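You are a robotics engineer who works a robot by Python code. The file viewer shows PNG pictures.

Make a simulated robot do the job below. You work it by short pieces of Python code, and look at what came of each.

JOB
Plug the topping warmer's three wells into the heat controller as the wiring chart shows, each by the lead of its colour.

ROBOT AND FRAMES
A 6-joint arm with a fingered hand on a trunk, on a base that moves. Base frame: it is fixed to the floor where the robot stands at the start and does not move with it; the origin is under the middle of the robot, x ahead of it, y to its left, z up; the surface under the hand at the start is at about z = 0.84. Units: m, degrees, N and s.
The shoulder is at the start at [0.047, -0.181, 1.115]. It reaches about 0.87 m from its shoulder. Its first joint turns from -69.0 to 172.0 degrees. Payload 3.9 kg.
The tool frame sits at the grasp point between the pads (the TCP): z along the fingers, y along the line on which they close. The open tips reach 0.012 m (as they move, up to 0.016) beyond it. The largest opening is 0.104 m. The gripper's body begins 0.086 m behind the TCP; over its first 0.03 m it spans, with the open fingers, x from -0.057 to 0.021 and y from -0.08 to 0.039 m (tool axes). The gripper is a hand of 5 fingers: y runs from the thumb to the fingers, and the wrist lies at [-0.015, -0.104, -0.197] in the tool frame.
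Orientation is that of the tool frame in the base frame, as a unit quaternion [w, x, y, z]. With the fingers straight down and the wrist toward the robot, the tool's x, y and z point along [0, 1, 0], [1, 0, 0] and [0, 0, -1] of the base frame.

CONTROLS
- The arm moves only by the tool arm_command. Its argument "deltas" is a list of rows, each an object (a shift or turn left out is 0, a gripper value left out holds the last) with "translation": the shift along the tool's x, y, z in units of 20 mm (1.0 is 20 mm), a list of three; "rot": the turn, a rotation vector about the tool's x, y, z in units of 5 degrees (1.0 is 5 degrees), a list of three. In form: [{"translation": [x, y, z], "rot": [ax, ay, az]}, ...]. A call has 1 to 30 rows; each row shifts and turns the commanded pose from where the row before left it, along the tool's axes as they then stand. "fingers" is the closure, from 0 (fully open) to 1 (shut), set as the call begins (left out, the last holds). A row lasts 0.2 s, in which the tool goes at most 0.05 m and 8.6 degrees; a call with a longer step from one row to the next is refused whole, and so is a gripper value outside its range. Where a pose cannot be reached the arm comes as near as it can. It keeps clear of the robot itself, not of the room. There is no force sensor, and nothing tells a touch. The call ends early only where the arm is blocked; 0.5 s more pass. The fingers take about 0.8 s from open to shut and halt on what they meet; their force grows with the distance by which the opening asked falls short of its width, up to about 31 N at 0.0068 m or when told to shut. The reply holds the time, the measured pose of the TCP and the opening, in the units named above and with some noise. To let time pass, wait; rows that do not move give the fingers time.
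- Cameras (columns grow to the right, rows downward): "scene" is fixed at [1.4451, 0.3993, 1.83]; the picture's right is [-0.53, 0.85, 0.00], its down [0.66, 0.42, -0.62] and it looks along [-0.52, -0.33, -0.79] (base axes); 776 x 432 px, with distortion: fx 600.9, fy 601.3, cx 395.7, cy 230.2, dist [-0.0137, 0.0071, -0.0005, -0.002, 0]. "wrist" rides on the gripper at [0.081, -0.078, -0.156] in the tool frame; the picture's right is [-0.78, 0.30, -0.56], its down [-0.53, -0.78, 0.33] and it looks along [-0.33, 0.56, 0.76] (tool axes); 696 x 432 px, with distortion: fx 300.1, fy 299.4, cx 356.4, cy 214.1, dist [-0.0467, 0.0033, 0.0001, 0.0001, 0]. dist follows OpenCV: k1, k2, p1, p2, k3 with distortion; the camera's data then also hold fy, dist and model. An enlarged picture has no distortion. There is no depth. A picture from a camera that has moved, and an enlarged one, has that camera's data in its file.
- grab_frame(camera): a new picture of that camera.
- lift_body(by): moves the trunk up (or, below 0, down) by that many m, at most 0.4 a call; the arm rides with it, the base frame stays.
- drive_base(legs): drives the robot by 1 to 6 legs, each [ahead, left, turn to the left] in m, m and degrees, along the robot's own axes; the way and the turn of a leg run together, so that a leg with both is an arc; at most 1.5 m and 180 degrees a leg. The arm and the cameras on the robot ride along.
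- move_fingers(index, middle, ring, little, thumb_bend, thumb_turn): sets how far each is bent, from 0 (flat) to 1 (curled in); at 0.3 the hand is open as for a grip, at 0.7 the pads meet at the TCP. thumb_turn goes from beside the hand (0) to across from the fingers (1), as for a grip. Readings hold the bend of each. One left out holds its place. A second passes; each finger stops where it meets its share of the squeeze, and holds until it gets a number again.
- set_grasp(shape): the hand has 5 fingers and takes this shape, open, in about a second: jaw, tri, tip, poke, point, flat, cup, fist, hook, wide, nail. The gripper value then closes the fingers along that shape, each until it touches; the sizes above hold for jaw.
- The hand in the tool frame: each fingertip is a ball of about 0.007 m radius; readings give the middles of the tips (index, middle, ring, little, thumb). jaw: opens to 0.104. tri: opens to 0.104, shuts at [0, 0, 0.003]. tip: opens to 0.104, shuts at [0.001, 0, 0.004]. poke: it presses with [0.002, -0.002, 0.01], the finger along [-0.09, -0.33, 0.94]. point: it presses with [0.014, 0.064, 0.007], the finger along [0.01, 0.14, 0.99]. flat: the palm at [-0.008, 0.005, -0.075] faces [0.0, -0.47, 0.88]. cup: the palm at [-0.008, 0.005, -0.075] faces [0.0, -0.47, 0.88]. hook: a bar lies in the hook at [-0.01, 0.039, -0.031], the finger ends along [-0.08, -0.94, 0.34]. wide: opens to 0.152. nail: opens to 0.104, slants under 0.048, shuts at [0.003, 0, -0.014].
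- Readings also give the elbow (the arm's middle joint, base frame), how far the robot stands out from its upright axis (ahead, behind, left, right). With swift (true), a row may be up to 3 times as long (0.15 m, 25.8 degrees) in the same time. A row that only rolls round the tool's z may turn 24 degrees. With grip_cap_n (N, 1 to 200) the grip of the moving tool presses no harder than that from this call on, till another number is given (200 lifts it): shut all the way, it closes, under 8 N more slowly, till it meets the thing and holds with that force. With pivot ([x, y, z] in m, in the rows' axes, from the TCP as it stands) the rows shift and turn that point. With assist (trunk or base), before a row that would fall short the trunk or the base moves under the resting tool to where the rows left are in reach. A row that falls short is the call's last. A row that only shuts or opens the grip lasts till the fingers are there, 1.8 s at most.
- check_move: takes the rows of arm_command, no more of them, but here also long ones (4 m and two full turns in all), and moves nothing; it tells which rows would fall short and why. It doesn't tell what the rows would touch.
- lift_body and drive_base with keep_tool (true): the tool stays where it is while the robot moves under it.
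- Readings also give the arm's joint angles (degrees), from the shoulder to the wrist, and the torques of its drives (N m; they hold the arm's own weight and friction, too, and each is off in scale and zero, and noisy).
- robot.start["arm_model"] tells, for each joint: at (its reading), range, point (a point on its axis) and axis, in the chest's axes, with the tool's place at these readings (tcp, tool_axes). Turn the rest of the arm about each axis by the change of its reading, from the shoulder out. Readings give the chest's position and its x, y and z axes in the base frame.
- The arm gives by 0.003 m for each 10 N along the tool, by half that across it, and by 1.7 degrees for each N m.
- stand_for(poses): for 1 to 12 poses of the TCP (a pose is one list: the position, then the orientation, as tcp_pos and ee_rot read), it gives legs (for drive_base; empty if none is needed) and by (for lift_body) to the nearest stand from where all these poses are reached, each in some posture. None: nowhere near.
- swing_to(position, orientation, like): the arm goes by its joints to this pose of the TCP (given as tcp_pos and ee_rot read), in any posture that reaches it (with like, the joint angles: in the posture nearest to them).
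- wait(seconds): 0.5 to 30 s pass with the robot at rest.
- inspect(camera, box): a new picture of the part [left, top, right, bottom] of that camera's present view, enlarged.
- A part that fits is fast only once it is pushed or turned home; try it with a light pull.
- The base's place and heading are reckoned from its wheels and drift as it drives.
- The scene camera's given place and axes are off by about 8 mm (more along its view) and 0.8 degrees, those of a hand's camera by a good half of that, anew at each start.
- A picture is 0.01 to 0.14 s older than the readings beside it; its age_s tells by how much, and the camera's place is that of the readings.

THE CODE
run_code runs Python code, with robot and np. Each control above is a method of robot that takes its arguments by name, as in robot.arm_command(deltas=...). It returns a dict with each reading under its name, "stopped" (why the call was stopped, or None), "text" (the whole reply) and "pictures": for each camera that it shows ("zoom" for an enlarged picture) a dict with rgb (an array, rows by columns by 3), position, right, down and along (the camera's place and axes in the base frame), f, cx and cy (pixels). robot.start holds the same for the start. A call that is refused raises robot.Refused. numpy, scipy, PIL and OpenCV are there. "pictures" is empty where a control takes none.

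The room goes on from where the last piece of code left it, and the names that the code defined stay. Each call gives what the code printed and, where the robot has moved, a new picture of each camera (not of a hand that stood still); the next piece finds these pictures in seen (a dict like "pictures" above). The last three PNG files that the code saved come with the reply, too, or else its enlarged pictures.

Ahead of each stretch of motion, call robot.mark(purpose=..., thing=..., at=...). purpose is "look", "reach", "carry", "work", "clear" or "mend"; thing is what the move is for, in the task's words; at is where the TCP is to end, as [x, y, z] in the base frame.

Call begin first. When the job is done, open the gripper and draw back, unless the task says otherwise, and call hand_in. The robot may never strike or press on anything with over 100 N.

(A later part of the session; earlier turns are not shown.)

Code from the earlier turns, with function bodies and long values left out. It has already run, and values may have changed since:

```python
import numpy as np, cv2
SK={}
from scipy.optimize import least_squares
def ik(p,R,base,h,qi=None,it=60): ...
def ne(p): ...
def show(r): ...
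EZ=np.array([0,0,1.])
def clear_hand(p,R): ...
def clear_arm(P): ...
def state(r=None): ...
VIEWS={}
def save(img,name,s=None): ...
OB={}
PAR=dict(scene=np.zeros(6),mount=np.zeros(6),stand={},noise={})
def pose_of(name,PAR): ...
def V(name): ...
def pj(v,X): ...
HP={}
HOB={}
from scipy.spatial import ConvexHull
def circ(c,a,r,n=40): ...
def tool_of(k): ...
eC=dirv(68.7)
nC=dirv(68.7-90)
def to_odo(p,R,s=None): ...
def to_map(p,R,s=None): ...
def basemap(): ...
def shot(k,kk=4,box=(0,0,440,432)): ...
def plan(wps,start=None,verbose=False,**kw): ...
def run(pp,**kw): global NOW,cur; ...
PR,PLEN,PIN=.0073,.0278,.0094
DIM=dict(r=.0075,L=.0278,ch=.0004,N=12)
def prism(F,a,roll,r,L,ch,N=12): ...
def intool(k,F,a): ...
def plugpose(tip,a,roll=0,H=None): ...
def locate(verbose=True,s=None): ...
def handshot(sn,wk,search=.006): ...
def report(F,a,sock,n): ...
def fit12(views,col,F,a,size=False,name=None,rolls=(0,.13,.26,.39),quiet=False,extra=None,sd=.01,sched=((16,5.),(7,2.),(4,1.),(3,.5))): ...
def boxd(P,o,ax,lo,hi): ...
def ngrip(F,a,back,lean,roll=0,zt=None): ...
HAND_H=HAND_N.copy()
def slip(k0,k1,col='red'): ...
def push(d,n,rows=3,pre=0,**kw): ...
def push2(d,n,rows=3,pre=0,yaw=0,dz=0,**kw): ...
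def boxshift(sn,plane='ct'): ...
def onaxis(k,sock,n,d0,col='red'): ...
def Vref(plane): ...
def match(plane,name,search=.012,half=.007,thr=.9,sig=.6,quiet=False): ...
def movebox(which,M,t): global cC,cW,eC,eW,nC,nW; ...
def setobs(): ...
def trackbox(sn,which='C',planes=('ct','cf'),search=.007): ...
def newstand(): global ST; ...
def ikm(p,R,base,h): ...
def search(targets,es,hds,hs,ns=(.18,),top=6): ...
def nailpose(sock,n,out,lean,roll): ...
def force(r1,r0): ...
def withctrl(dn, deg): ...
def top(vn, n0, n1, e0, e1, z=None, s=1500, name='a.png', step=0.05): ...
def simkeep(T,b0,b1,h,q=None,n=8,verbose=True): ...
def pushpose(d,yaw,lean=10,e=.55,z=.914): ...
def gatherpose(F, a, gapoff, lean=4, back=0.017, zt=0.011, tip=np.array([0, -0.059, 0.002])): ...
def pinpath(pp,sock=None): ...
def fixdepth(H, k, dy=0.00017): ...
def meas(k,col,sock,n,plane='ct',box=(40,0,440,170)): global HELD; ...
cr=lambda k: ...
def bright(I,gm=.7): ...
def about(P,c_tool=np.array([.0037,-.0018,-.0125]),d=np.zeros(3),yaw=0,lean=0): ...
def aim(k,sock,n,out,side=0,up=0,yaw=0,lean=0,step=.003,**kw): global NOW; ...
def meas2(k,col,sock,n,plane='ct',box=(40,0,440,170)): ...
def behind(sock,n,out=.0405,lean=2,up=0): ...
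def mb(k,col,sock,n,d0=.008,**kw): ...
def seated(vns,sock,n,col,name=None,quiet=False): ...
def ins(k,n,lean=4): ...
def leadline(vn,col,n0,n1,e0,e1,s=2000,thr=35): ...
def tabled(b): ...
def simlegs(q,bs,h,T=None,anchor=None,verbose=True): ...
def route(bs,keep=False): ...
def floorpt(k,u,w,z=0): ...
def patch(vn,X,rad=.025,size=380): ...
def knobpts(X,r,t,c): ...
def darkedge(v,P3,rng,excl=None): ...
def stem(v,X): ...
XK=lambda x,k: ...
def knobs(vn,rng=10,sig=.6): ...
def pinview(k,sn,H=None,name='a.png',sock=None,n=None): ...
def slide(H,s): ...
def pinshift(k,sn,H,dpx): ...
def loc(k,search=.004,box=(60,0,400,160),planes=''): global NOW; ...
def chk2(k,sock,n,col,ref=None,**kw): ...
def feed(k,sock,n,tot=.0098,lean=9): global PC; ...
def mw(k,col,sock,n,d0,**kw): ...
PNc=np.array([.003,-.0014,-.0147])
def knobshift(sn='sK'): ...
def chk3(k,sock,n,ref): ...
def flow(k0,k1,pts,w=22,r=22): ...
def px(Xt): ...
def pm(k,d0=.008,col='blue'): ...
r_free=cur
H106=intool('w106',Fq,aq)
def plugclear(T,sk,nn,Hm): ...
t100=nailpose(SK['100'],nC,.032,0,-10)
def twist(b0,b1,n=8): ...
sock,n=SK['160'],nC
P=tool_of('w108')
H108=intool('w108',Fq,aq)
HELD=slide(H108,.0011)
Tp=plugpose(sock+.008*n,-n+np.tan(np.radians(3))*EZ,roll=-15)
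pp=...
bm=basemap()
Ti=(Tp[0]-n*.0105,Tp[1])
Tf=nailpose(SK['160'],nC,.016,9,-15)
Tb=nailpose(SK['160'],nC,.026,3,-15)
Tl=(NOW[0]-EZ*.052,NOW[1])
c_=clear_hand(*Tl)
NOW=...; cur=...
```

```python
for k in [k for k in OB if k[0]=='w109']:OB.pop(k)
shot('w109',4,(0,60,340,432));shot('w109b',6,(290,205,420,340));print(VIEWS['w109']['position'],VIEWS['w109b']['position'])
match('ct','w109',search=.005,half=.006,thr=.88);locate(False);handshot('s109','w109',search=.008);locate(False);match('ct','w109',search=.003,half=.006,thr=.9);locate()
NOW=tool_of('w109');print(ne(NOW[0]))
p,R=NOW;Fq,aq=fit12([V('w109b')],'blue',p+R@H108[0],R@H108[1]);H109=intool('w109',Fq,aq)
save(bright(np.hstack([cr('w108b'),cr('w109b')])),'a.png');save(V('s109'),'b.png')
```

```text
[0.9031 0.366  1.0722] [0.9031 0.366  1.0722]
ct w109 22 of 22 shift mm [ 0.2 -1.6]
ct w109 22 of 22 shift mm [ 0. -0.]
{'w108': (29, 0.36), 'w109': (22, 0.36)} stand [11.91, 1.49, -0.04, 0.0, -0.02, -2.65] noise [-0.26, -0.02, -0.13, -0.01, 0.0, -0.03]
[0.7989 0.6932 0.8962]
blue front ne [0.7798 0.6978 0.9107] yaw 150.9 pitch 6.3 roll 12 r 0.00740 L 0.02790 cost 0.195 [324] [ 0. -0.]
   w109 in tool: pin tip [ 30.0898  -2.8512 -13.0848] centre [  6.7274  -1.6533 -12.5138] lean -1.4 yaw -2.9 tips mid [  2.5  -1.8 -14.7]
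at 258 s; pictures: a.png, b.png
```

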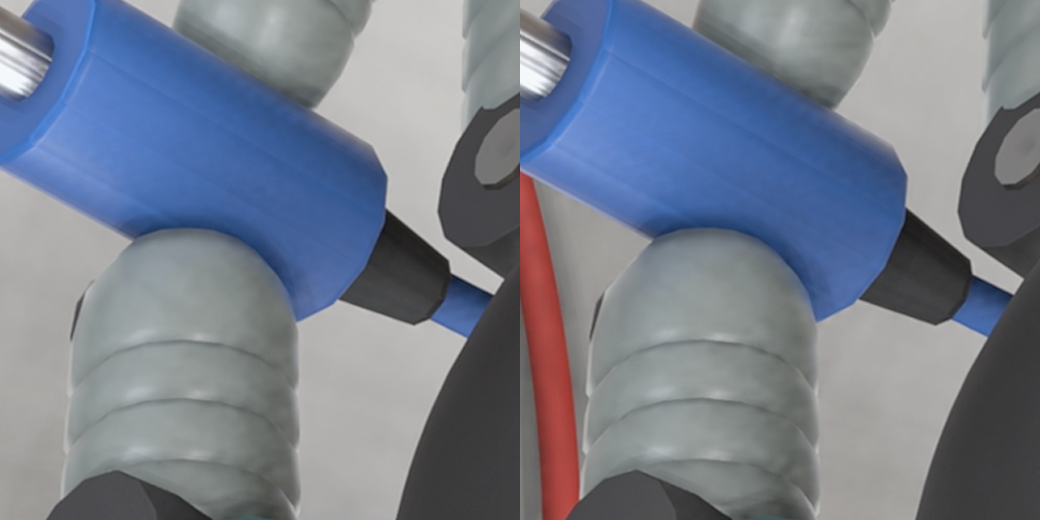

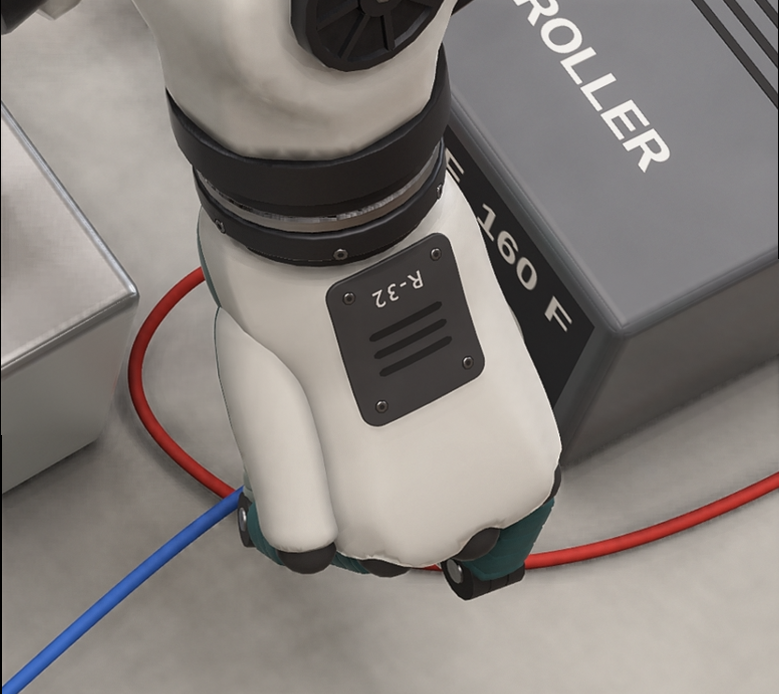

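```python
HELD=slide(H109,.0013)
Tp=plugpose(sock+.008*n,-n+np.tan(np.radians(3))*EZ,roll=-15)
pp=plan([(Tp[0]+n*.006+EZ*.008+eC*.003,Tp[1],.011),(Tp[0],Tp[1],.005)],astep=3)
robot.mark(purpose='carry',thing='blue lead, second plug, to 160 F',at=to_odo(*Tp)[0].tolist())
run(pp)
def chk4(k,ref,box=(0,60,380,432)):
    shot(k+'b',6,(290,205,420,340));shot(k,4,box);shot(k+'b',6,(290,205,420,340));match('ct',k,search=.003,half=.006,thr=.88);handshot('s'+k[1:],k,search=.004);locate()
    p,R=tool_of(k);print('tool vs commanded',(p-NOW[0])*1000,'force',force(cur,r_free),'tips',cur['fingertips'][0],cur['fingertips'][4]);report(p+R@HELD[0],R@HELD[1],sock,n)
    d=p+R@PNc-sock;print('PNc',np.round([d@n*1000,d@np.cross(EZ,n)*1000,d[2]*1000],2))
    save(bright(np.hstack([cr(ref),cr(k+'b')])),'a.png')
r_free=cur
chk4('w110','w109b')
```

```text
rows 6 err,marg,arm,hand,dq [0, 12, (0.059, 'knobs', 6), (0.0185, 'ctrl', 3, 6), 5] end q [ 51.  40.  41.   4. -94.  90.]
check: every row is in reach
{'stopped': None, 'time_s': 260.8, 'tcp_pos': [0.9493, 0.3595, 0.8659], 'ee_rot': [-0.042, 0.257, 0.958, -0.125], 'opening': 0.0097, 'bend': [0.74, 1.0, 1.0, 1.0, 0.5, 1.0], 'joint angles': [48.1, 40.6, 0.0, 45.9, 5.4, -97.3, 91.0], 'robot x, y, heading': [1.4068, -0.2905, -179.4], 'chest position': [1.4207, -0.2838, 1.2075]}
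tips [[0.0035, 0.0107, -0.0144], [-0.0085, -0.003, -0.0589], [-0.0248, -0.0047, -0.0651], [-0.0368, -0.0062, -0.0702], [0.0015, -0.0143, -0.015]]
torques [10.31, 13.22, -0.46, 6.84, -1.03, 0.11, -0.01]
miss mm [ 0.1188 -0.6497  1.7744] [0.0289 0.0125 0.1312]
ct w110 17 of 17 shift mm [-0.7  1.6]
{'w108': (29, 0.35), 'w109': (22, 0.35), 'w110': (17, 0.94)} stand [11.5, 1.86, -0.2, 0.02, -0.03, -2.62] noise [-1.07, -0.52, 0.25, 0.14, 0.0, -0.02]
tool vs commanded [ 0.5774 -0.5141  0.1783] force [0. 0. 0.] tips [0.0035, 0.0107, -0.0144] [0.0015, -0.0143, -0.015]
PIN TIP vs socket: out 8.78 side -0.21 up 0.24 mm; yaw 0.1 pitch 3.1
PNc [35.52  0.22  2.15]
at 261 s; pictures: scene, wrist, a.png
```

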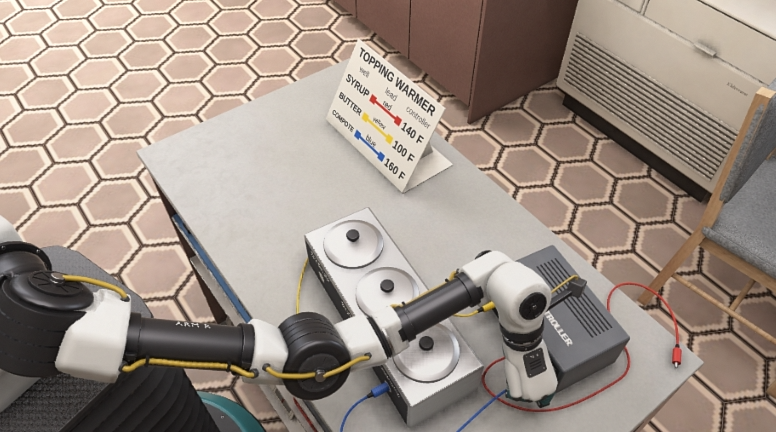

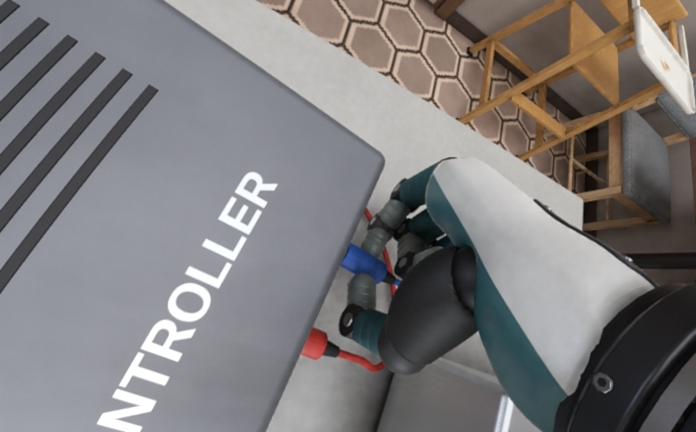

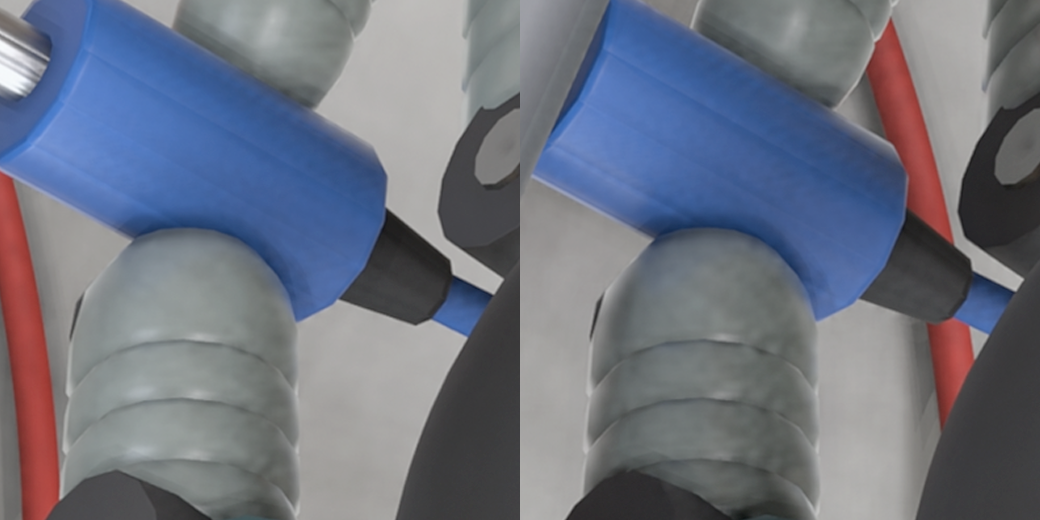

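```python
chk4('w110','w109b');match('ct','w110',search=.002,half=.006,thr=.88);locate();p,R=tool_of('w110');report(p+R@HELD[0],R@HELD[1],sock,n)
print([ (k,np.round(v[0],1)) for k,v in HOB.items() if k[1] in('w108','w109','w110')])
v=V('s110');I=v['rgb'].copy();pw,Rw=pose_of('w110',PAR)
for i in range(4):
    u=pj(v,pw+Rw@HP[f'sc{i}'])[0];cv2.circle(I,(int(u[0]),int(u[1])),1,(0,255,0),-1)
save(I,'b.png',1.5)
```

```text
ct w110 17 of 17 shift mm [ 0. -0.]
{'w108': (29, 0.35), 'w109': (22, 0.35), 'w110': (17, 0.55)} stand [11.47, 1.9, -0.21, 0.0, -0.03, -2.63] noise [-1.12, -0.65, 0.31, 0.03, 0.01, -0.04]
tool vs commanded [ 0.5446 -0.73    0.1228] force [0. 0. 0.] tips [0.0035, 0.0107, -0.0144] [0.0015, -0.0143, -0.015]
PIN TIP vs socket: out 8.85 side -0.37 up 0.14 mm; yaw 0.0 pitch 3.0
PNc [35.59  0.05  2.09]
ct w110 17 of 17 shift mm [ 0. -0.]
{'w108': (29, 0.35), 'w109': (22, 0.35), 'w110': (17, 0.4)} stand [11.48, 1.89, -0.2, 0.01, -0.02, -2.63] noise [-1.07, -0.62, 0.3, 0.05, -0.02, -0.03]
PIN TIP vs socket: out 8.80 side -0.36 up 0.16 mm; yaw 0.0 pitch 3.1
[]
at 261 s; pictures: a.png, b.png
```

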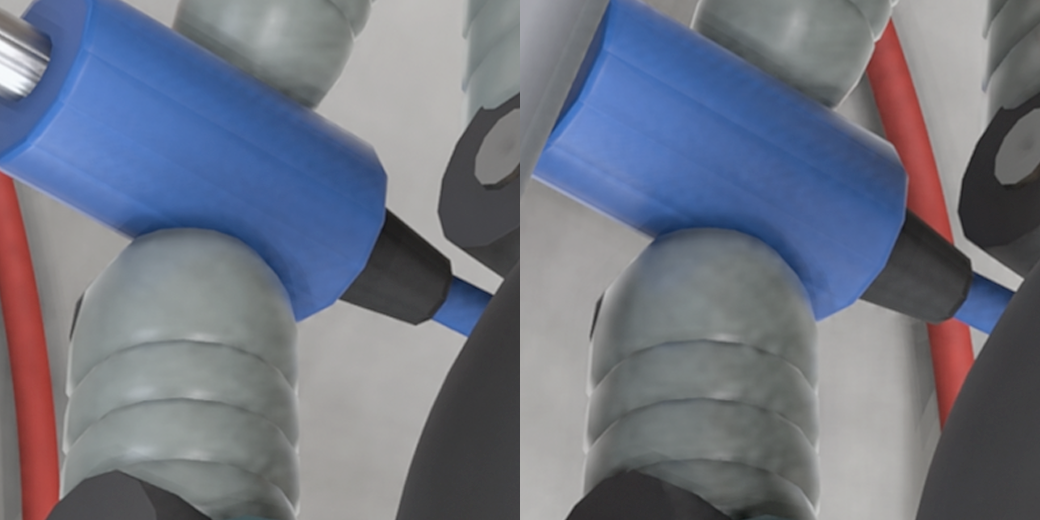

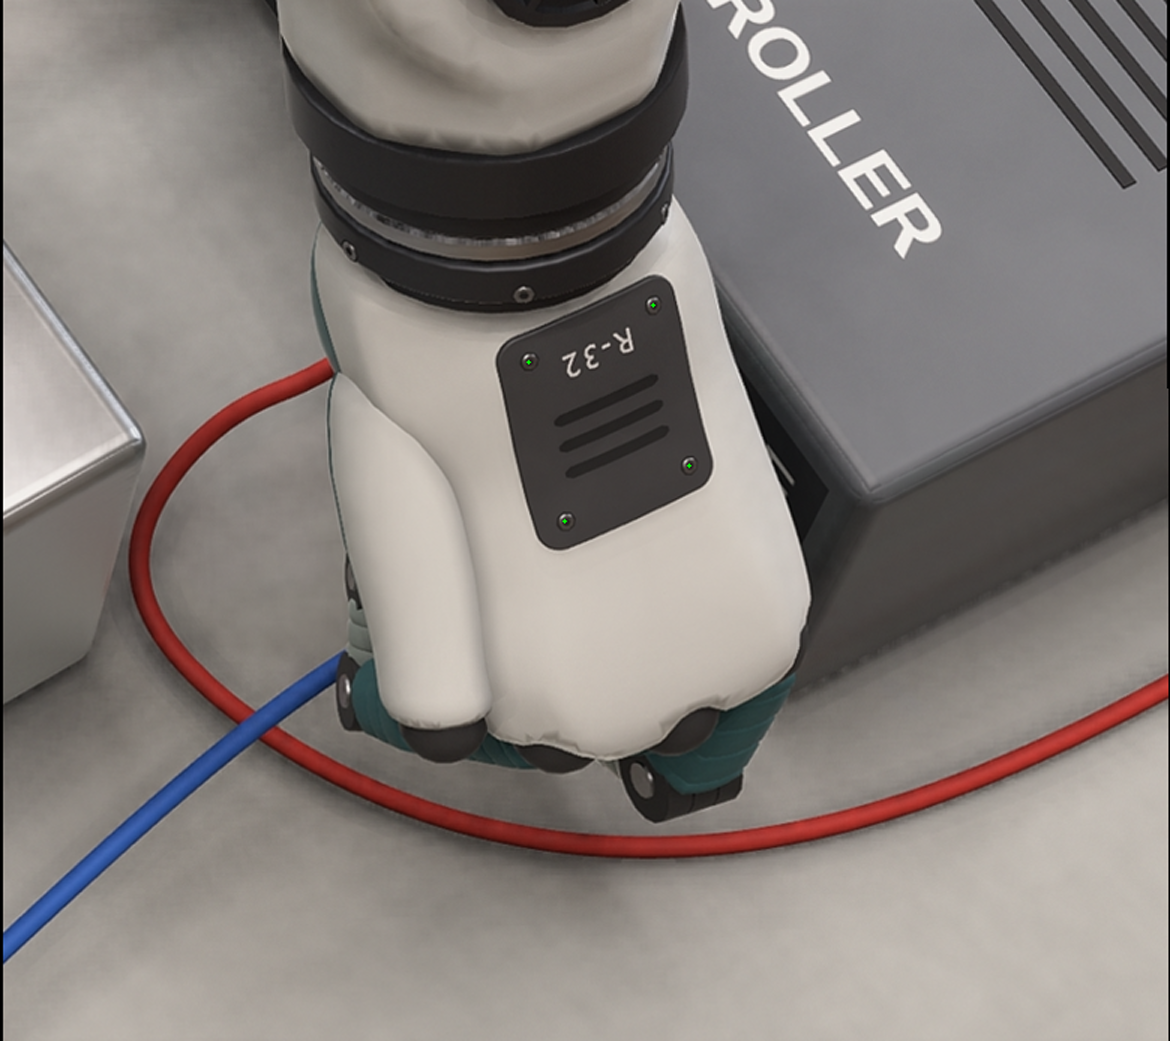

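```python
robot.mark(purpose='work',thing='blue plug into 160 F',at=to_odo(NOW[0]-n*.018,NOW[1])[0].tolist())
aim('w110',sock,n,.002)
r_free=cur
chk4('w111','w110b');match('ct','w111',search=.002,half=.006,thr=.88);locate();p,R=tool_of('w111');report(p+R@HELD[0],R@HELD[1],sock,n)
```

```text
move out/side/up mm -6.799084603972395 0.3595674155283153 -0.15509095044841104 [(0.0127, 'ctrl', 3), (0.0331, 'table', 1)]
{'stopped': None, 'time_s': 261.9, 'tcp_pos': [0.9421, 0.3622, 0.8647], 'ee_rot': [-0.042, 0.257, 0.958, -0.125], 'opening': 0.0097, 'bend': [0.74, 1.0, 1.0, 1.0, 0.5, 1.0], 'joint angles': [51.5, 39.7, 0.0, 40.6, 3.2, -94.7, 89.9], 'robot x, y, heading': [1.4068, -0.2905, -179.4], 'chest position': [1.4205, -0.2838, 1.2075]}
tips [[0.0035, 0.0107, -0.0144], [-0.0085, -0.003, -0.0589], [-0.0248, -0.0047, -0.0651], [-0.0368, -0.0062, -0.0702], [0.0035, -0.0146, -0.0151]]
torques [10.35, 11.24, -0.25, 7.16, -1.14, -0.02, 0.03]
miss mm [-2.2245 -0.2757  0.4604] [-0.0078 -0.0651  0.1127]
ct w111 18 of 18 shift mm [-0.  -0.1]
{'w108': (29, 0.35), 'w109': (22, 0.35), 'w110': (17, 0.41), 'w111': (18, 1.01)} stand [11.48, 1.76, -0.38, 0.0, -0.03, -2.65] noise [-0.38, 0.43, 0.78, -0.06, 0.04, 0.03]
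tool vs commanded [ 0.0132  0.3005 -0.7993] force [0. 0. 0.] tips [0.0035, 0.0107, -0.0144] [0.0035, -0.0146, -0.0151]
PIN TIP vs socket: out 1.86 side 0.29 up -0.81 mm; yaw 0.0 pitch 3.1
PNc [28.6   0.7   1.12]
ct w111 18 of 18 shift mm [ 0.  -0.1]
{'w108': (29, 0.35), 'w109': (22, 0.35), 'w110': (17, 0.41), 'w111': (18, 0.61)} stand [11.49, 1.75, -0.4, 0.0, -0.02, -2.65] noise [-0.39, 0.47, 0.83, -0.04, 0.01, 0.04]
PIN TIP vs socket: out 1.77 side 0.29 up -0.90 mm; yaw 0.0 pitch 3.1
at 262 s; pictures: scene, wrist, a.png
```

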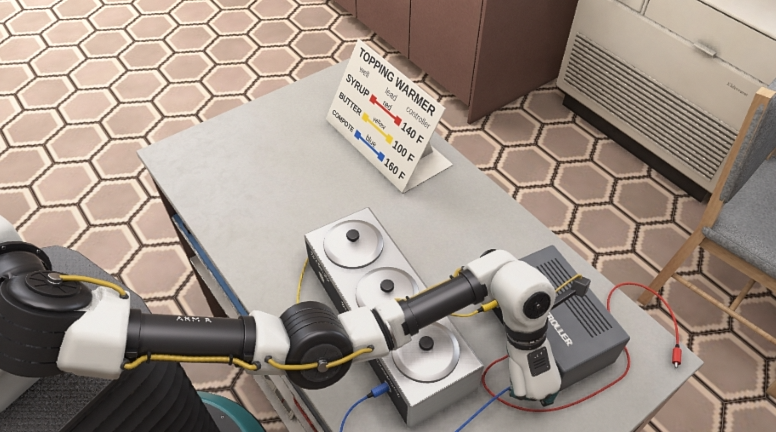

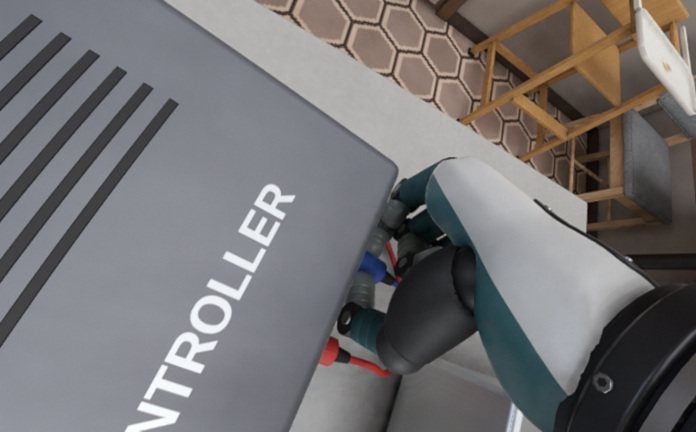

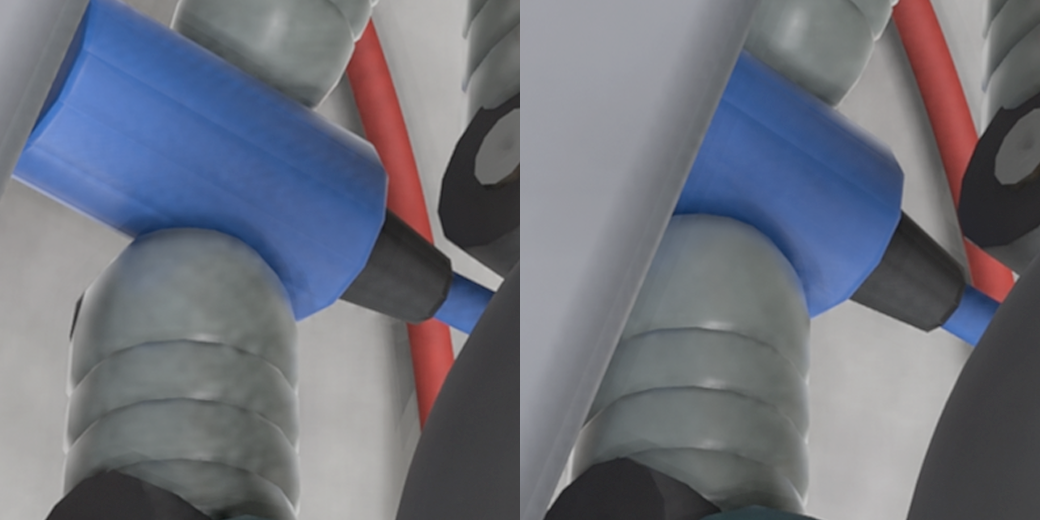

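```python
save(bright(np.hstack([cr('w106b'),cr('w107b'),cr('w111b')])),'a.png')
p,R=tool_of('w107');Fq,aq=fit12([V('w107b')],'blue',p+R@H106[0],R@H106[1]);H107=intool('w107',Fq,aq)
pts=[(305,312),(380,155),(386,212),(342,300),(418,328),(450,285),(270,350),(335,85),(250,90),(200,225)]
for k in('w106b','w107b','w110b'):print(k,np.round(flow(k,'w111b',pts,w=16,r=20),1).tolist())
save(bright(VIEWS['w111b']['rgb']),'b.png')
shot('w111c',6,(290,300,420,400));save(bright(VIEWS['w111c']['rgb']),'c.png')
```

```text
blue front ne [0.9666 0.4865 0.9792] yaw 174.9 pitch 6.5 roll 29 r 0.00740 L 0.02790 cost 0.197 [311] [ 0. -0.]
   w107 in tool: pin tip [ 29.6715  -2.0646 -13.7104] centre [  6.2947  -1.7907 -12.7051] lean -2.5 yaw -0.7 tips mid [  3.2   -1.55 -14.3 ]
w106b [[-4.2, -6.6, 0.9], [-3.6, -1.4, 1.0], [-4.4, -2.8, 1.0], [-5.2, -4.2, 1.0], [-10.0, -5.8, 1.0], [-17.6, -16.4, 0.8], [-20.4, -15.4, 0.3], [-5.4, 7.6, 1.0], [-4.8, -9.6, 1.0], [3.4, -4.6, 1.0]]
w107b [[-6.6, -5.6, 0.9], [-3.4, 4.2, 1.0], [-7.6, -4.2, 1.0], [-8.8, -3.4, 0.9], [-7.6, -1.6, 1.0], [-20.4, -20.4, 0.8], [-20.4, 20.4, 0.3], [-11.6, 6.2, 0.9], [0.4, -1.6, 0.9], [-8.4, -5.6, 1.0]]
w110b [[-5.4, -3.6, 1.0], [-20.4, 20.4, 0.5], [-10.4, 14.4, 0.7], [-11.2, 0.8, 1.0], [-9.6, 8.8, 0.3], [-8.6, 8.6, 0.6], [3.6, 5.2, 0.9], [16.4, 20.4, 0.4], [18.6, 4.4, 1.0], [-10.2, -14.6, 1.0]]
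at 262 s; pictures: a.png, b.png, c.png
```

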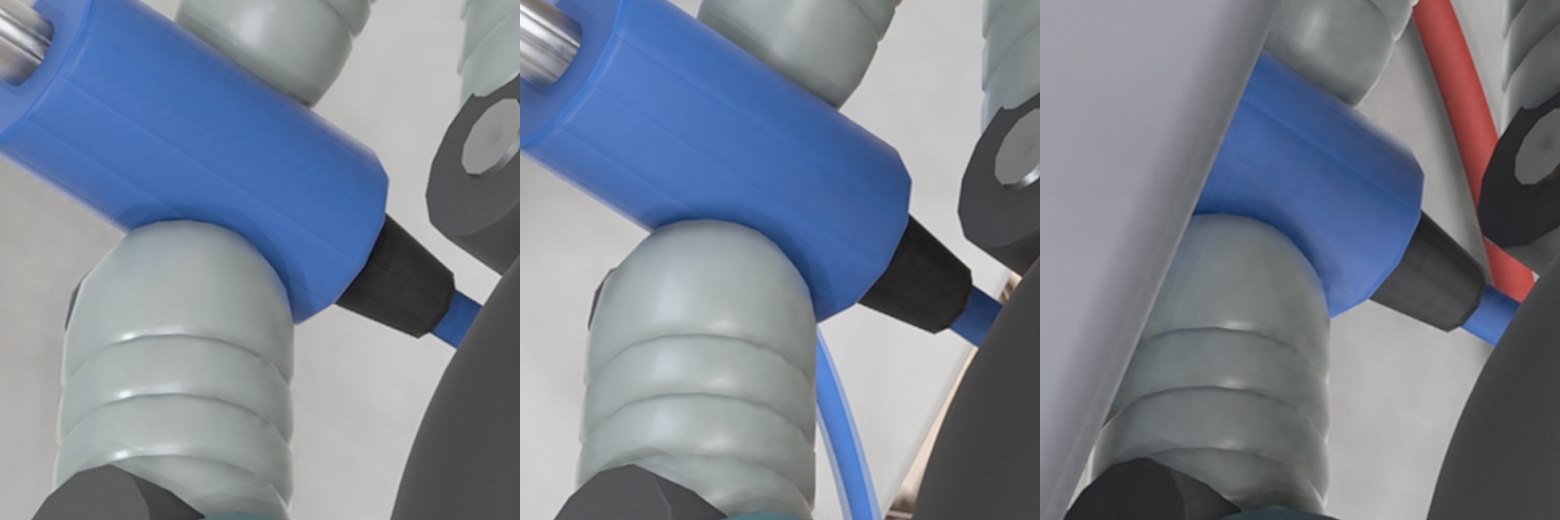

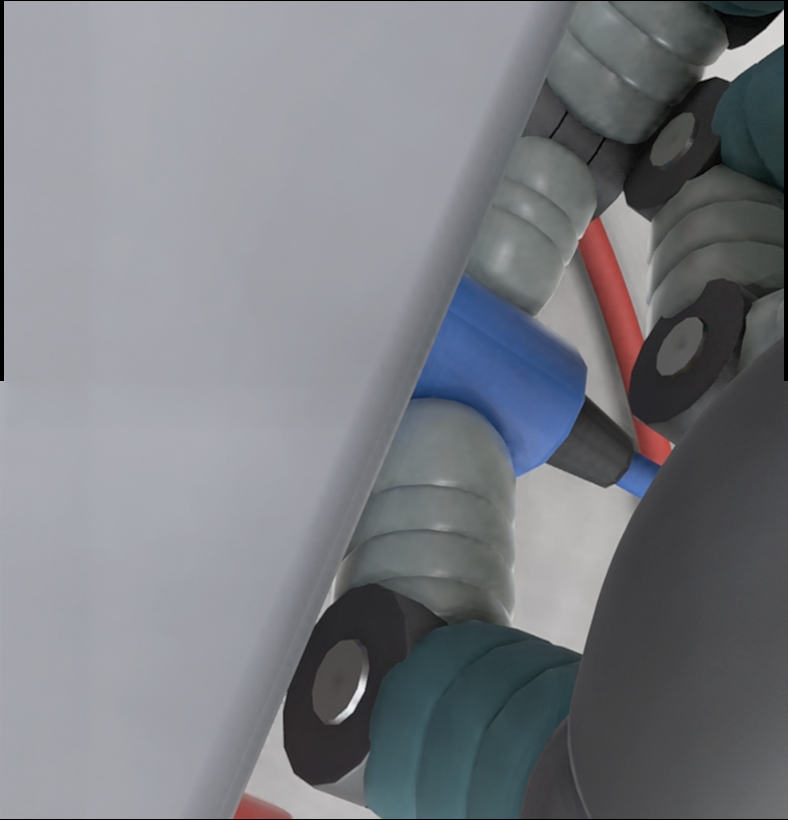

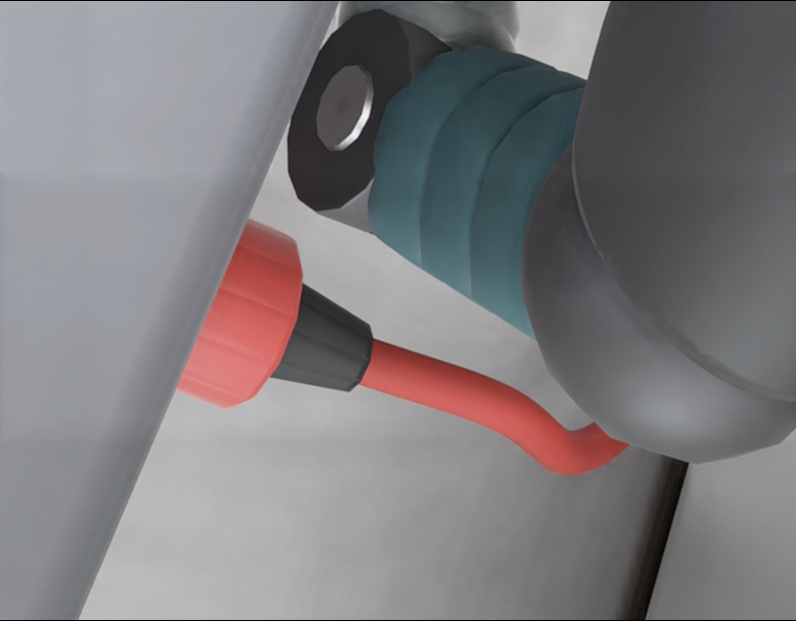

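```python
def topedge(k,x0=232,x1=366,col='blue'):
    I=cr(k).astype(np.float32);C=cv2.GaussianBlur((I[...,2]-(I[...,0]+I[...,1])/2)/(I.sum(2)/3+10),(0,0),1.2);xs=np.arange(x0,x1,3);ys=[]
    for x in xs:
        yc=int(68+(x-250)*.6);col_=C[yc-22:yc+22,x];gr=np.gradient(col_);j=gr.argmax();j=min(max(j,1),len(gr)-2);d=.5*(gr[j-1]-gr[j+1])/(gr[j-1]-2*gr[j]+gr[j+1]);ys.append(yc-22+j+d)
    ys=np.array(ys);s=least_squares(lambda m:m[0]*(xs-300)+m[1]-ys,[.6,100],loss='cauchy',f_scale=.4);return round(np.degrees(np.arctan(s.x[0])),2),round(s.x[1],1),round(np.median(np.abs(s.fun)),2)
for k,H in (('w106b',H106),('w107b',H107),('w108b',H108),('w109b',H109),('w110b',None),('w111b',None)):
    s_=''
    if H is not None:
        a_,b_=px(H[0]+PIN*H[1]),px(H[0]-.028*H[1]);s_=(np.round(a_,1),np.round(b_,1),round(np.degrees(np.arctan2(*(b_-a_)[::-1])),2))
    print(k,topedge(k),s_)
```

```text
w106b (np.float64(32.5), np.float64(103.0), np.float64(9.46)) (array([-101.5,  -13.2]), array([291.9, 236.6]), np.float64(32.41))
w107b (np.float64(33.67), np.float64(99.7), np.float64(0.28)) (array([-93.5,  -3.5]), array([292.7, 242. ]), np.float64(32.44))
w108b (np.float64(31.82), np.float64(105.6), np.float64(1.06)) (array([-106.4,    2.1]), array([288.9, 229.6]), np.float64(29.93))
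w109b (np.float64(29.91), np.float64(103.5), np.float64(0.72)) (array([-106.5,    5.1]), array([291.2, 231.2]), np.float64(29.62))
w110b (np.float64(29.91), np.float64(103.1), np.float64(1.92)) 
w111b (np.float64(33.7), np.float64(99.7), np.float64(0.93))
at 262 s; pictures: none, as the robot has not moved
```

```python
a_=(H106[1]+H107[1]);a_/=np.linalg.norm(a_);F_=(H106[0]+H107[0])/2+a_*.00062
H111=(F_,a_);HELD=slide(H111,.00125)
chk4('w111','w110b');match('ct','w111',search=.002,half=.006,thr=.88);locate();p,R=tool_of('w111');report(p+R@HELD[0],R@HELD[1],sock,n)
# overlay check
v=V('w111b');I=cr('w111b').copy();P3=prism(H111[0],H111[1],0,DIM['r'],DIM['L'],DIM['ch']);Q=np.array([px(x) for x in P3]);cv2.polylines(I,[np.round(Q[ConvexHull(Q).vertices]*16).astype(np.int32)],True,(0,255,0),1,cv2.LINE_AA,4)
I2=cr('w109b').copy();P3=prism(H109[0],H109[1],0.2,DIM['r'],DIM['L'],DIM['ch']);Q=np.array([px(x) for x in P3]);cv2.polylines(I2,[np.round(Q[ConvexHull(Q).vertices]*16).astype(np.int32)],True,(0,255,0),1,cv2.LINE_AA,4)
for J,H in((I,H111),(I2,H109)):
    Q=np.array([px(x) for x in np.vstack([circ(H[0]-.028*H[1],H[1],.004),circ(H[0]-.0375*H[1],H[1],.0026)])]);cv2.polylines(J,[np.round(Q[ConvexHull(Q).vertices]*16).astype(np.int32)],True,(255,255,0),1,cv2.LINE_AA,4)
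save(bright(np.hstack([I2,I])),'a.png',1.5)
```

```text
ct w111 18 of 18 shift mm [ 0.  -0.1]
{'w108': (29, 0.35), 'w109': (22, 0.35), 'w110': (17, 0.41), 'w111': (18, 0.55)} stand [11.48, 1.75, -0.4, 0.0, -0.02, -2.65] noise [-0.38, 0.46, 0.84, -0.05, 0.01, 0.05]
tool vs commanded [-0.0611  0.3254 -0.9241] force [0. 0. 0.] tips [0.0035, 0.0107, -0.0144] [0.0035, -0.0146, -0.0151]
PIN TIP vs socket: out 1.45 side 1.56 up -1.29 mm; yaw -2.7 pitch 2.2
PNc [28.53  0.69  1.  ]
ct w111 18 of 18 shift mm [ 0.1 -0.1]
{'w108': (29, 0.35), 'w109': (22, 0.35), 'w110': (17, 0.41), 'w111': (18, 0.54)} stand [11.48, 1.75, -0.4, 0.01, -0.02, -2.65] noise [-0.39, 0.47, 0.84, -0.04, 0.01, 0.05]
PIN TIP vs socket: out 1.44 side 1.57 up -1.28 mm; yaw -2.7 pitch 2.2
at 262 s; pictures: a.png
```

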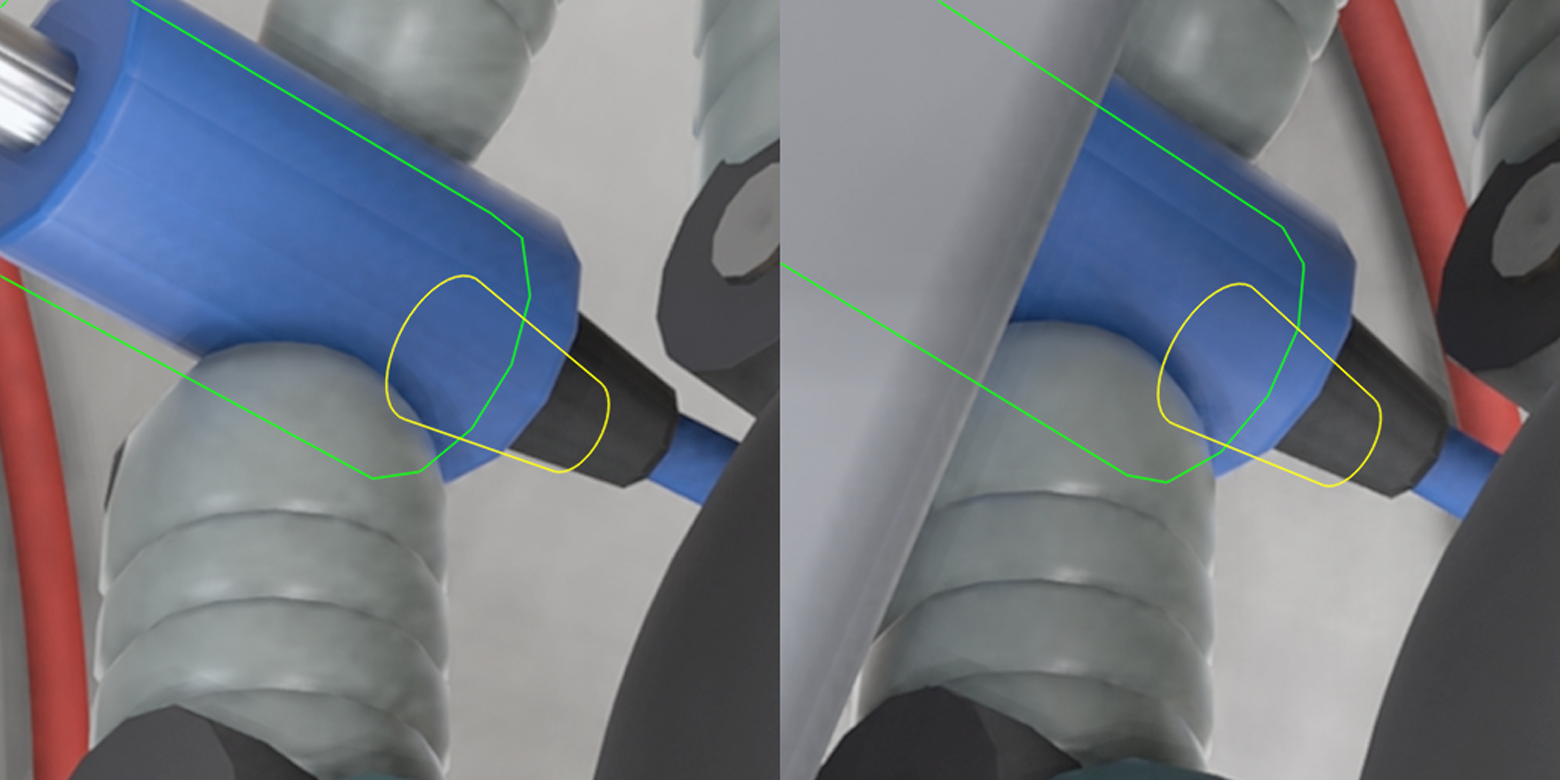

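```python
aim('w111',sock,n,.0012,side=.0001,up=-.0001,yaw=2.3,step=.00015)
r_free=cur
chk4('w112','w111b');match('ct','w112',search=.002,half=.006,thr=.88);locate();p,R=tool_of('w112');report(p+R@HELD[0],R@HELD[1],sock,n)
print(topedge('w112b',x0=250))
```

```text
move out/side/up mm -0.24466447481806938 -1.4701940693049236 1.1811410643408626 [(0.0108, 'ctrl', 3), (0.0333, 'table', 1)]
{'stopped': None, 'time_s': 262.8, 'tcp_pos': [0.9417, 0.3632, 0.8659], 'ee_rot': [-0.039, 0.24, 0.962, -0.125], 'opening': 0.0097, 'bend': [0.74, 1.0, 1.0, 1.0, 0.5, 1.0], 'joint angles': [51.0, 40.0, 0.0, 41.6, 3.6, -94.6, 88.1], 'robot x, y, heading': [1.4068, -0.2905, -179.4], 'chest position': [1.4206, -0.2838, 1.2075]}
tips [[0.003, 0.0108, -0.0138], [-0.0085, -0.003, -0.0589], [-0.0248, -0.0047, -0.0651], [-0.0368, -0.0062, -0.0702], [0.0039, -0.0137, -0.0147]]
torques [10.94, 11.62, -0.11, 6.89, -1.27, 0.07, 0.02]
miss mm [-2.2487  0.4192  1.1996] [ 0.068  -0.218  -0.1514]
ct w112 18 of 18 shift mm [1.6 0.3]
{'w108': (29, 0.35), 'w109': (22, 0.36), 'w110': (17, 0.4), 'w111': (18, 0.53), 'w112': (18, 0.96)} stand [11.29, 1.57, -0.25, 0.02, -0.02, -2.67] noise [-0.07, 0.64, -1.19, 0.03, -0.02, 0.13]
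tool vs commanded [0.0481 0.6385 0.1045] force [0. 0. 0.] tips [0.003, 0.0108, -0.0138] [0.0039, -0.0137, -0.0147]
PIN TIP vs socket: out 0.91 side 0.80 up -0.03 mm; yaw -0.7 pitch 2.2
PNc [28.01  0.9   2.29]
ct w112 18 of 18 shift mm [ 0. -0.]
{'w108': (29, 0.35), 'w109': (22, 0.35), 'w110': (17, 0.41), 'w111': (18, 0.53), 'w112': (18, 0.51)} stand [11.28, 1.58, -0.24, 0.01, -0.02, -2.68] noise [-0.1, 0.52, -1.16, -0.05, -0.01, 0.12]
PIN TIP vs socket: out 0.99 side 0.69 up -0.06 mm; yaw -0.7 pitch 2.1
(np.float64(38.49), np.float64(104.2), np.float64(1.88))
at 263 s; pictures: scene, wrist, a.png
```

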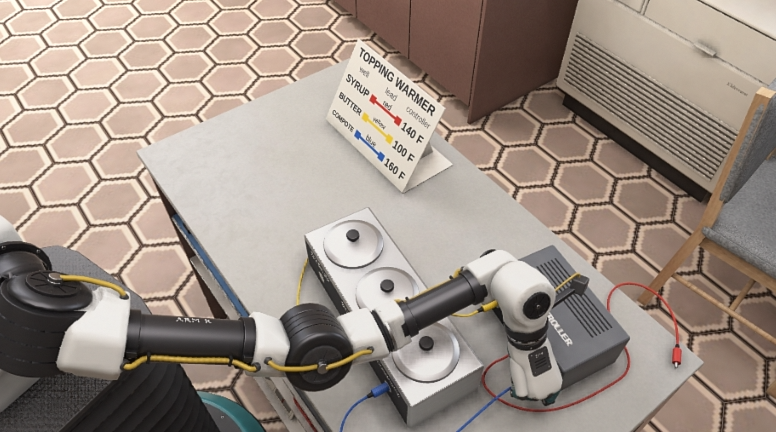

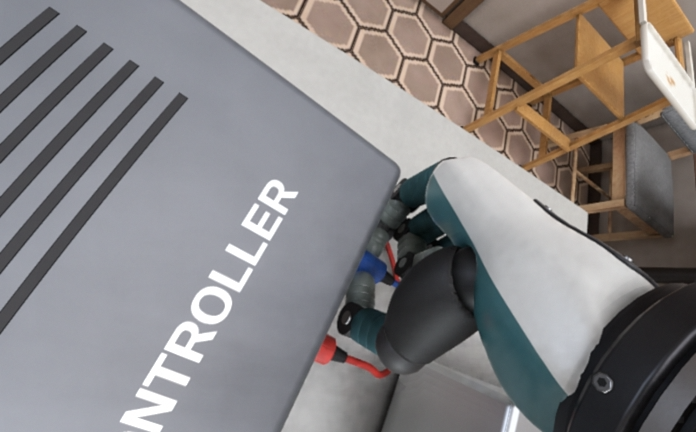

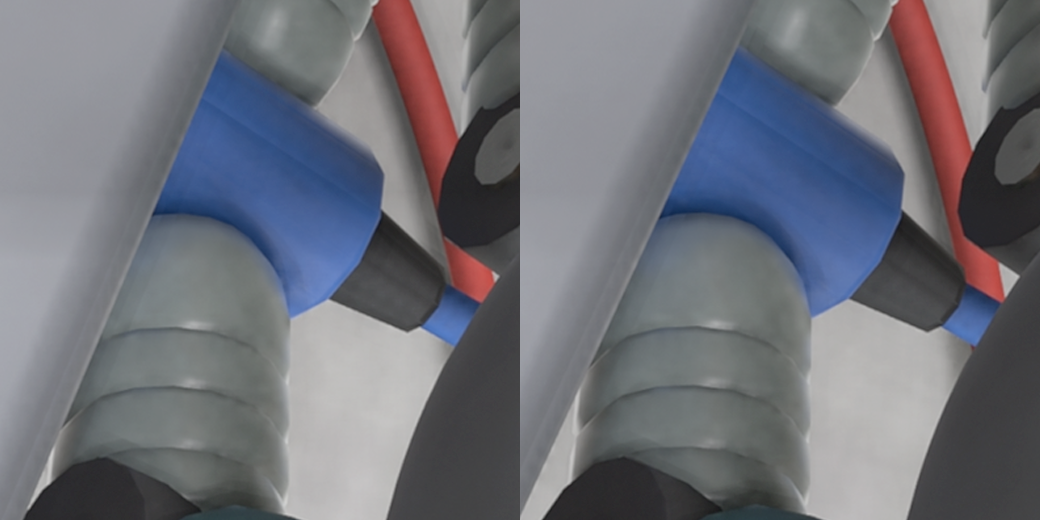

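```python
aim('w112',sock,n,-.0022,side=0,up=0,step=.0011)
chk4('w113','w112b');match('ct','w113',search=.002,half=.006,thr=.88);locate();p,R=tool_of('w113');report(p+R@HELD[0],R@HELD[1],sock,n)
print(np.round(flow('w112b','w113b',[(300,312),(378,160),(383,210),(335,300),(410,328),(443,290)],w=14,r=18),1).tolist())
```

```text
move out/side/up mm -3.1891686295136656 -0.6947110767200945 0.06453490862312616 [(0.0076, 'ctrl', 3), (0.0335, 'table', 1)]
{'stopped': None, 'time_s': 263.7, 'tcp_pos': [0.9399, 0.3647, 0.866], 'ee_rot': [-0.039, 0.24, 0.962, -0.125], 'opening': 0.0096, 'bend': [0.74, 1.0, 1.0, 1.0, 0.5, 1.0], 'joint angles': [52.5, 39.7, 0.0, 39.2, 2.6, -93.5, 87.7], 'robot x, y, heading': [1.4068, -0.2905, -179.4], 'chest position': [1.4211, -0.2841, 1.2075]}
tips [[0.003, 0.0108, -0.0138], [-0.0085, -0.003, -0.0589], [-0.0248, -0.0047, -0.0651], [-0.0368, -0.0062, -0.0702], [0.0034, -0.0139, -0.0153]]
torques [11.88, 10.91, -0.53, 6.92, -1.29, 0.53, -0.07]
miss mm [-1.0968  0.3106  1.2958] [ 0.1656 -0.1403  0.1136]
ct w113 18 of 18 shift mm [-0.3 -0.8]
{'w109': (22, 0.36), 'w110': (17, 0.4), 'w111': (18, 0.53), 'w112': (18, 0.51), 'w113': (18, 0.81)} stand [11.42, 1.52, -0.31, 0.02, -0.02, -2.68] noise [0.44, 0.46, 0.54, 0.11, 0.0, 0.05]
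tool vs commanded [1.0229 0.5301 0.5973] force [-1.7 -0.2 -0. ] tips [0.003, 0.0108, -0.0138] [0.0034, -0.0139, -0.0153]
PIN TIP vs socket: out -1.58 side 0.90 up 0.62 mm; yaw -0.7 pitch 2.1
PNc [25.51  1.01  2.95]
ct w113 18 of 18 shift mm [ 0. -0.]
{'w109': (22, 0.36), 'w110': (17, 0.41), 'w111': (18, 0.53), 'w112': (18, 0.51), 'w113': (18, 0.42)} stand [11.41, 1.53, -0.31, 0.01, -0.02, -2.69] noise [0.41, 0.31, 0.62, 0.0, 0.01, 0.03]
PIN TIP vs socket: out -1.49 side 0.77 up 0.54 mm; yaw -0.7 pitch 2.1
[[7.8, 2.4, 1.0], [7.6, -5.6, 1.0], [9.6, -8.6, 1.0], [16.4, -4.6, 1.0], [17.0, -10.2, 1.0], [15.6, -12.4, 1.0]]
at 264 s; pictures: scene, wrist, a.png
```

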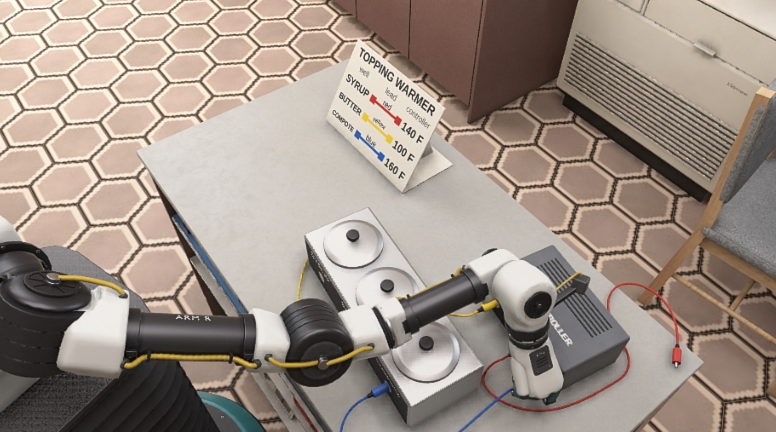

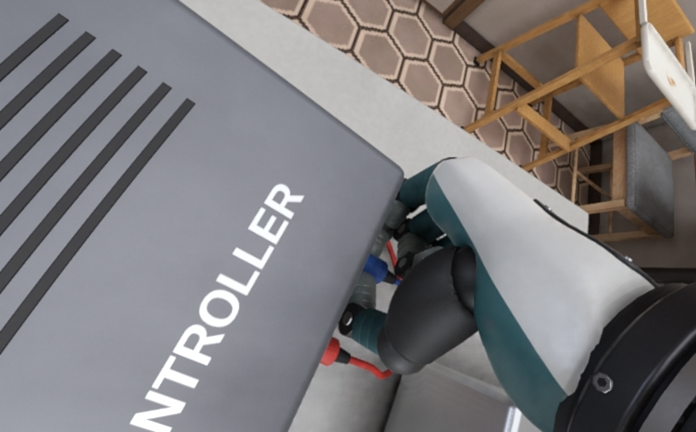

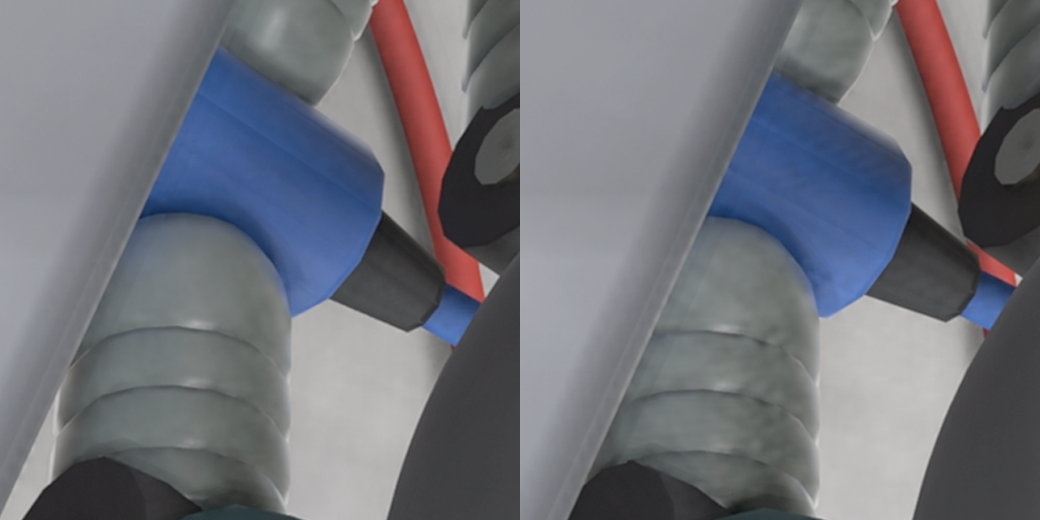

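```python
A=NOW;PCt=HELD[0]-.0175*HELD[1]
pp=[A]+[about(A,PCt,(-n*.0028-eC*.001)*f_,0,2.0*f_) for f_ in (.35,.7,1)]
print(clear_hand(*pp[-1]));run(pp)
chk4('w114','w113b');match('ct','w114',search=.002,half=.006,thr=.88);locate();p,R=tool_of('w114');report(p+R@HELD[0],R@HELD[1],sock,n)
print(np.round(flow('w113b','w114b',[(308,314),(386,155),(392,203),(351,295),(427,318),(459,278)],w=14,r=24),1).tolist())
try:save(bright(onaxis('w114b',sock,n,.003,'blue')),'b.png')
except Exception as ex:print(ex)
try:onaxis('w113b',sock,n,.002,'blue');onaxis('w112b',sock,n,-.001,'blue')
except Exception as ex:print(ex)
```

```text
[(0.007, 'ctrl', 3), (0.0335, 'table', 1)]
{'stopped': None, 'time_s': 264.5, 'tcp_pos': [0.9383, 0.3641, 0.8648], 'ee_rot': [-0.054, 0.239, 0.962, -0.12], 'opening': 0.0096, 'bend': [0.74, 1.0, 1.0, 1.0, 0.5, 1.0], 'joint angles': [50.0, 40.0, 0.0, 42.7, 3.9, -93.4, 89.2], 'robot x, y, heading': [1.4068, -0.2905, -179.4], 'chest position': [1.4224, -0.2849, 1.2085]}
tips [[0.003, 0.0108, -0.0138], [-0.0085, -0.003, -0.0589], [-0.0248, -0.0047, -0.0651], [-0.0368, -0.0062, -0.0702], [0.0034, -0.0139, -0.0153]]
torques [11.52, 12.05, -0.49, 8.18, -1.06, 0.85, 0.05]
miss mm [ 0.6969 -1.0072  0.1254] [ 0.228  -0.3206  0.4969]
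ct w114 19 of 19 shift mm [-1.5  0.3]
{'w110': (17, 0.41), 'w111': (18, 0.53), 'w112': (18, 0.51), 'w113': (18, 0.42), 'w114': (19, 0.96)} stand [11.47, 1.7, -0.38, 0.01, -0.01, -2.7] noise [0.14, -0.93, 0.81, -0.02, -0.02, 0.08]
tool vs commanded [ 2.4218 -0.2791 -0.523 ] force [-3.6 -0.5  0.4] tips [0.003, 0.0108, -0.0138] [0.0034, -0.0139, -0.0153]
PIN TIP vs socket: out -2.78 side -0.10 up 0.32 mm; yaw -0.7 pitch 3.9
PNc [24.37 -0.03  1.82]
ct w114 19 of 19 shift mm [ 0.  -0.1]
{'w110': (17, 0.41), 'w111': (18, 0.53), 'w112': (18, 0.51), 'w113': (18, 0.42), 'w114': (19, 0.71)} stand [11.47, 1.71, -0.37, 0.0, -0.01, -2.7] noise [0.11, -1.02, 0.8, -0.06, -0.03, 0.06]
PIN TIP vs socket: out -2.81 side -0.15 up 0.32 mm; yaw -0.7 pitch 3.9
[[1.6, 2.4, 1.0], [2.6, 4.4, 1.0], [1.8, 6.4, 1.0], [-0.6, 4.6, 1.0], [-1.6, 6.6, 1.0], [-1.4, 9.0, 0.8]]
w114b depth mm 2.58 side -0.32 95
w113b depth mm 0.90 side 0.87 98
w112b depth mm -0.50 side 0.57 105
at 265 s; pictures: scene, wrist, a.png, b.png
```

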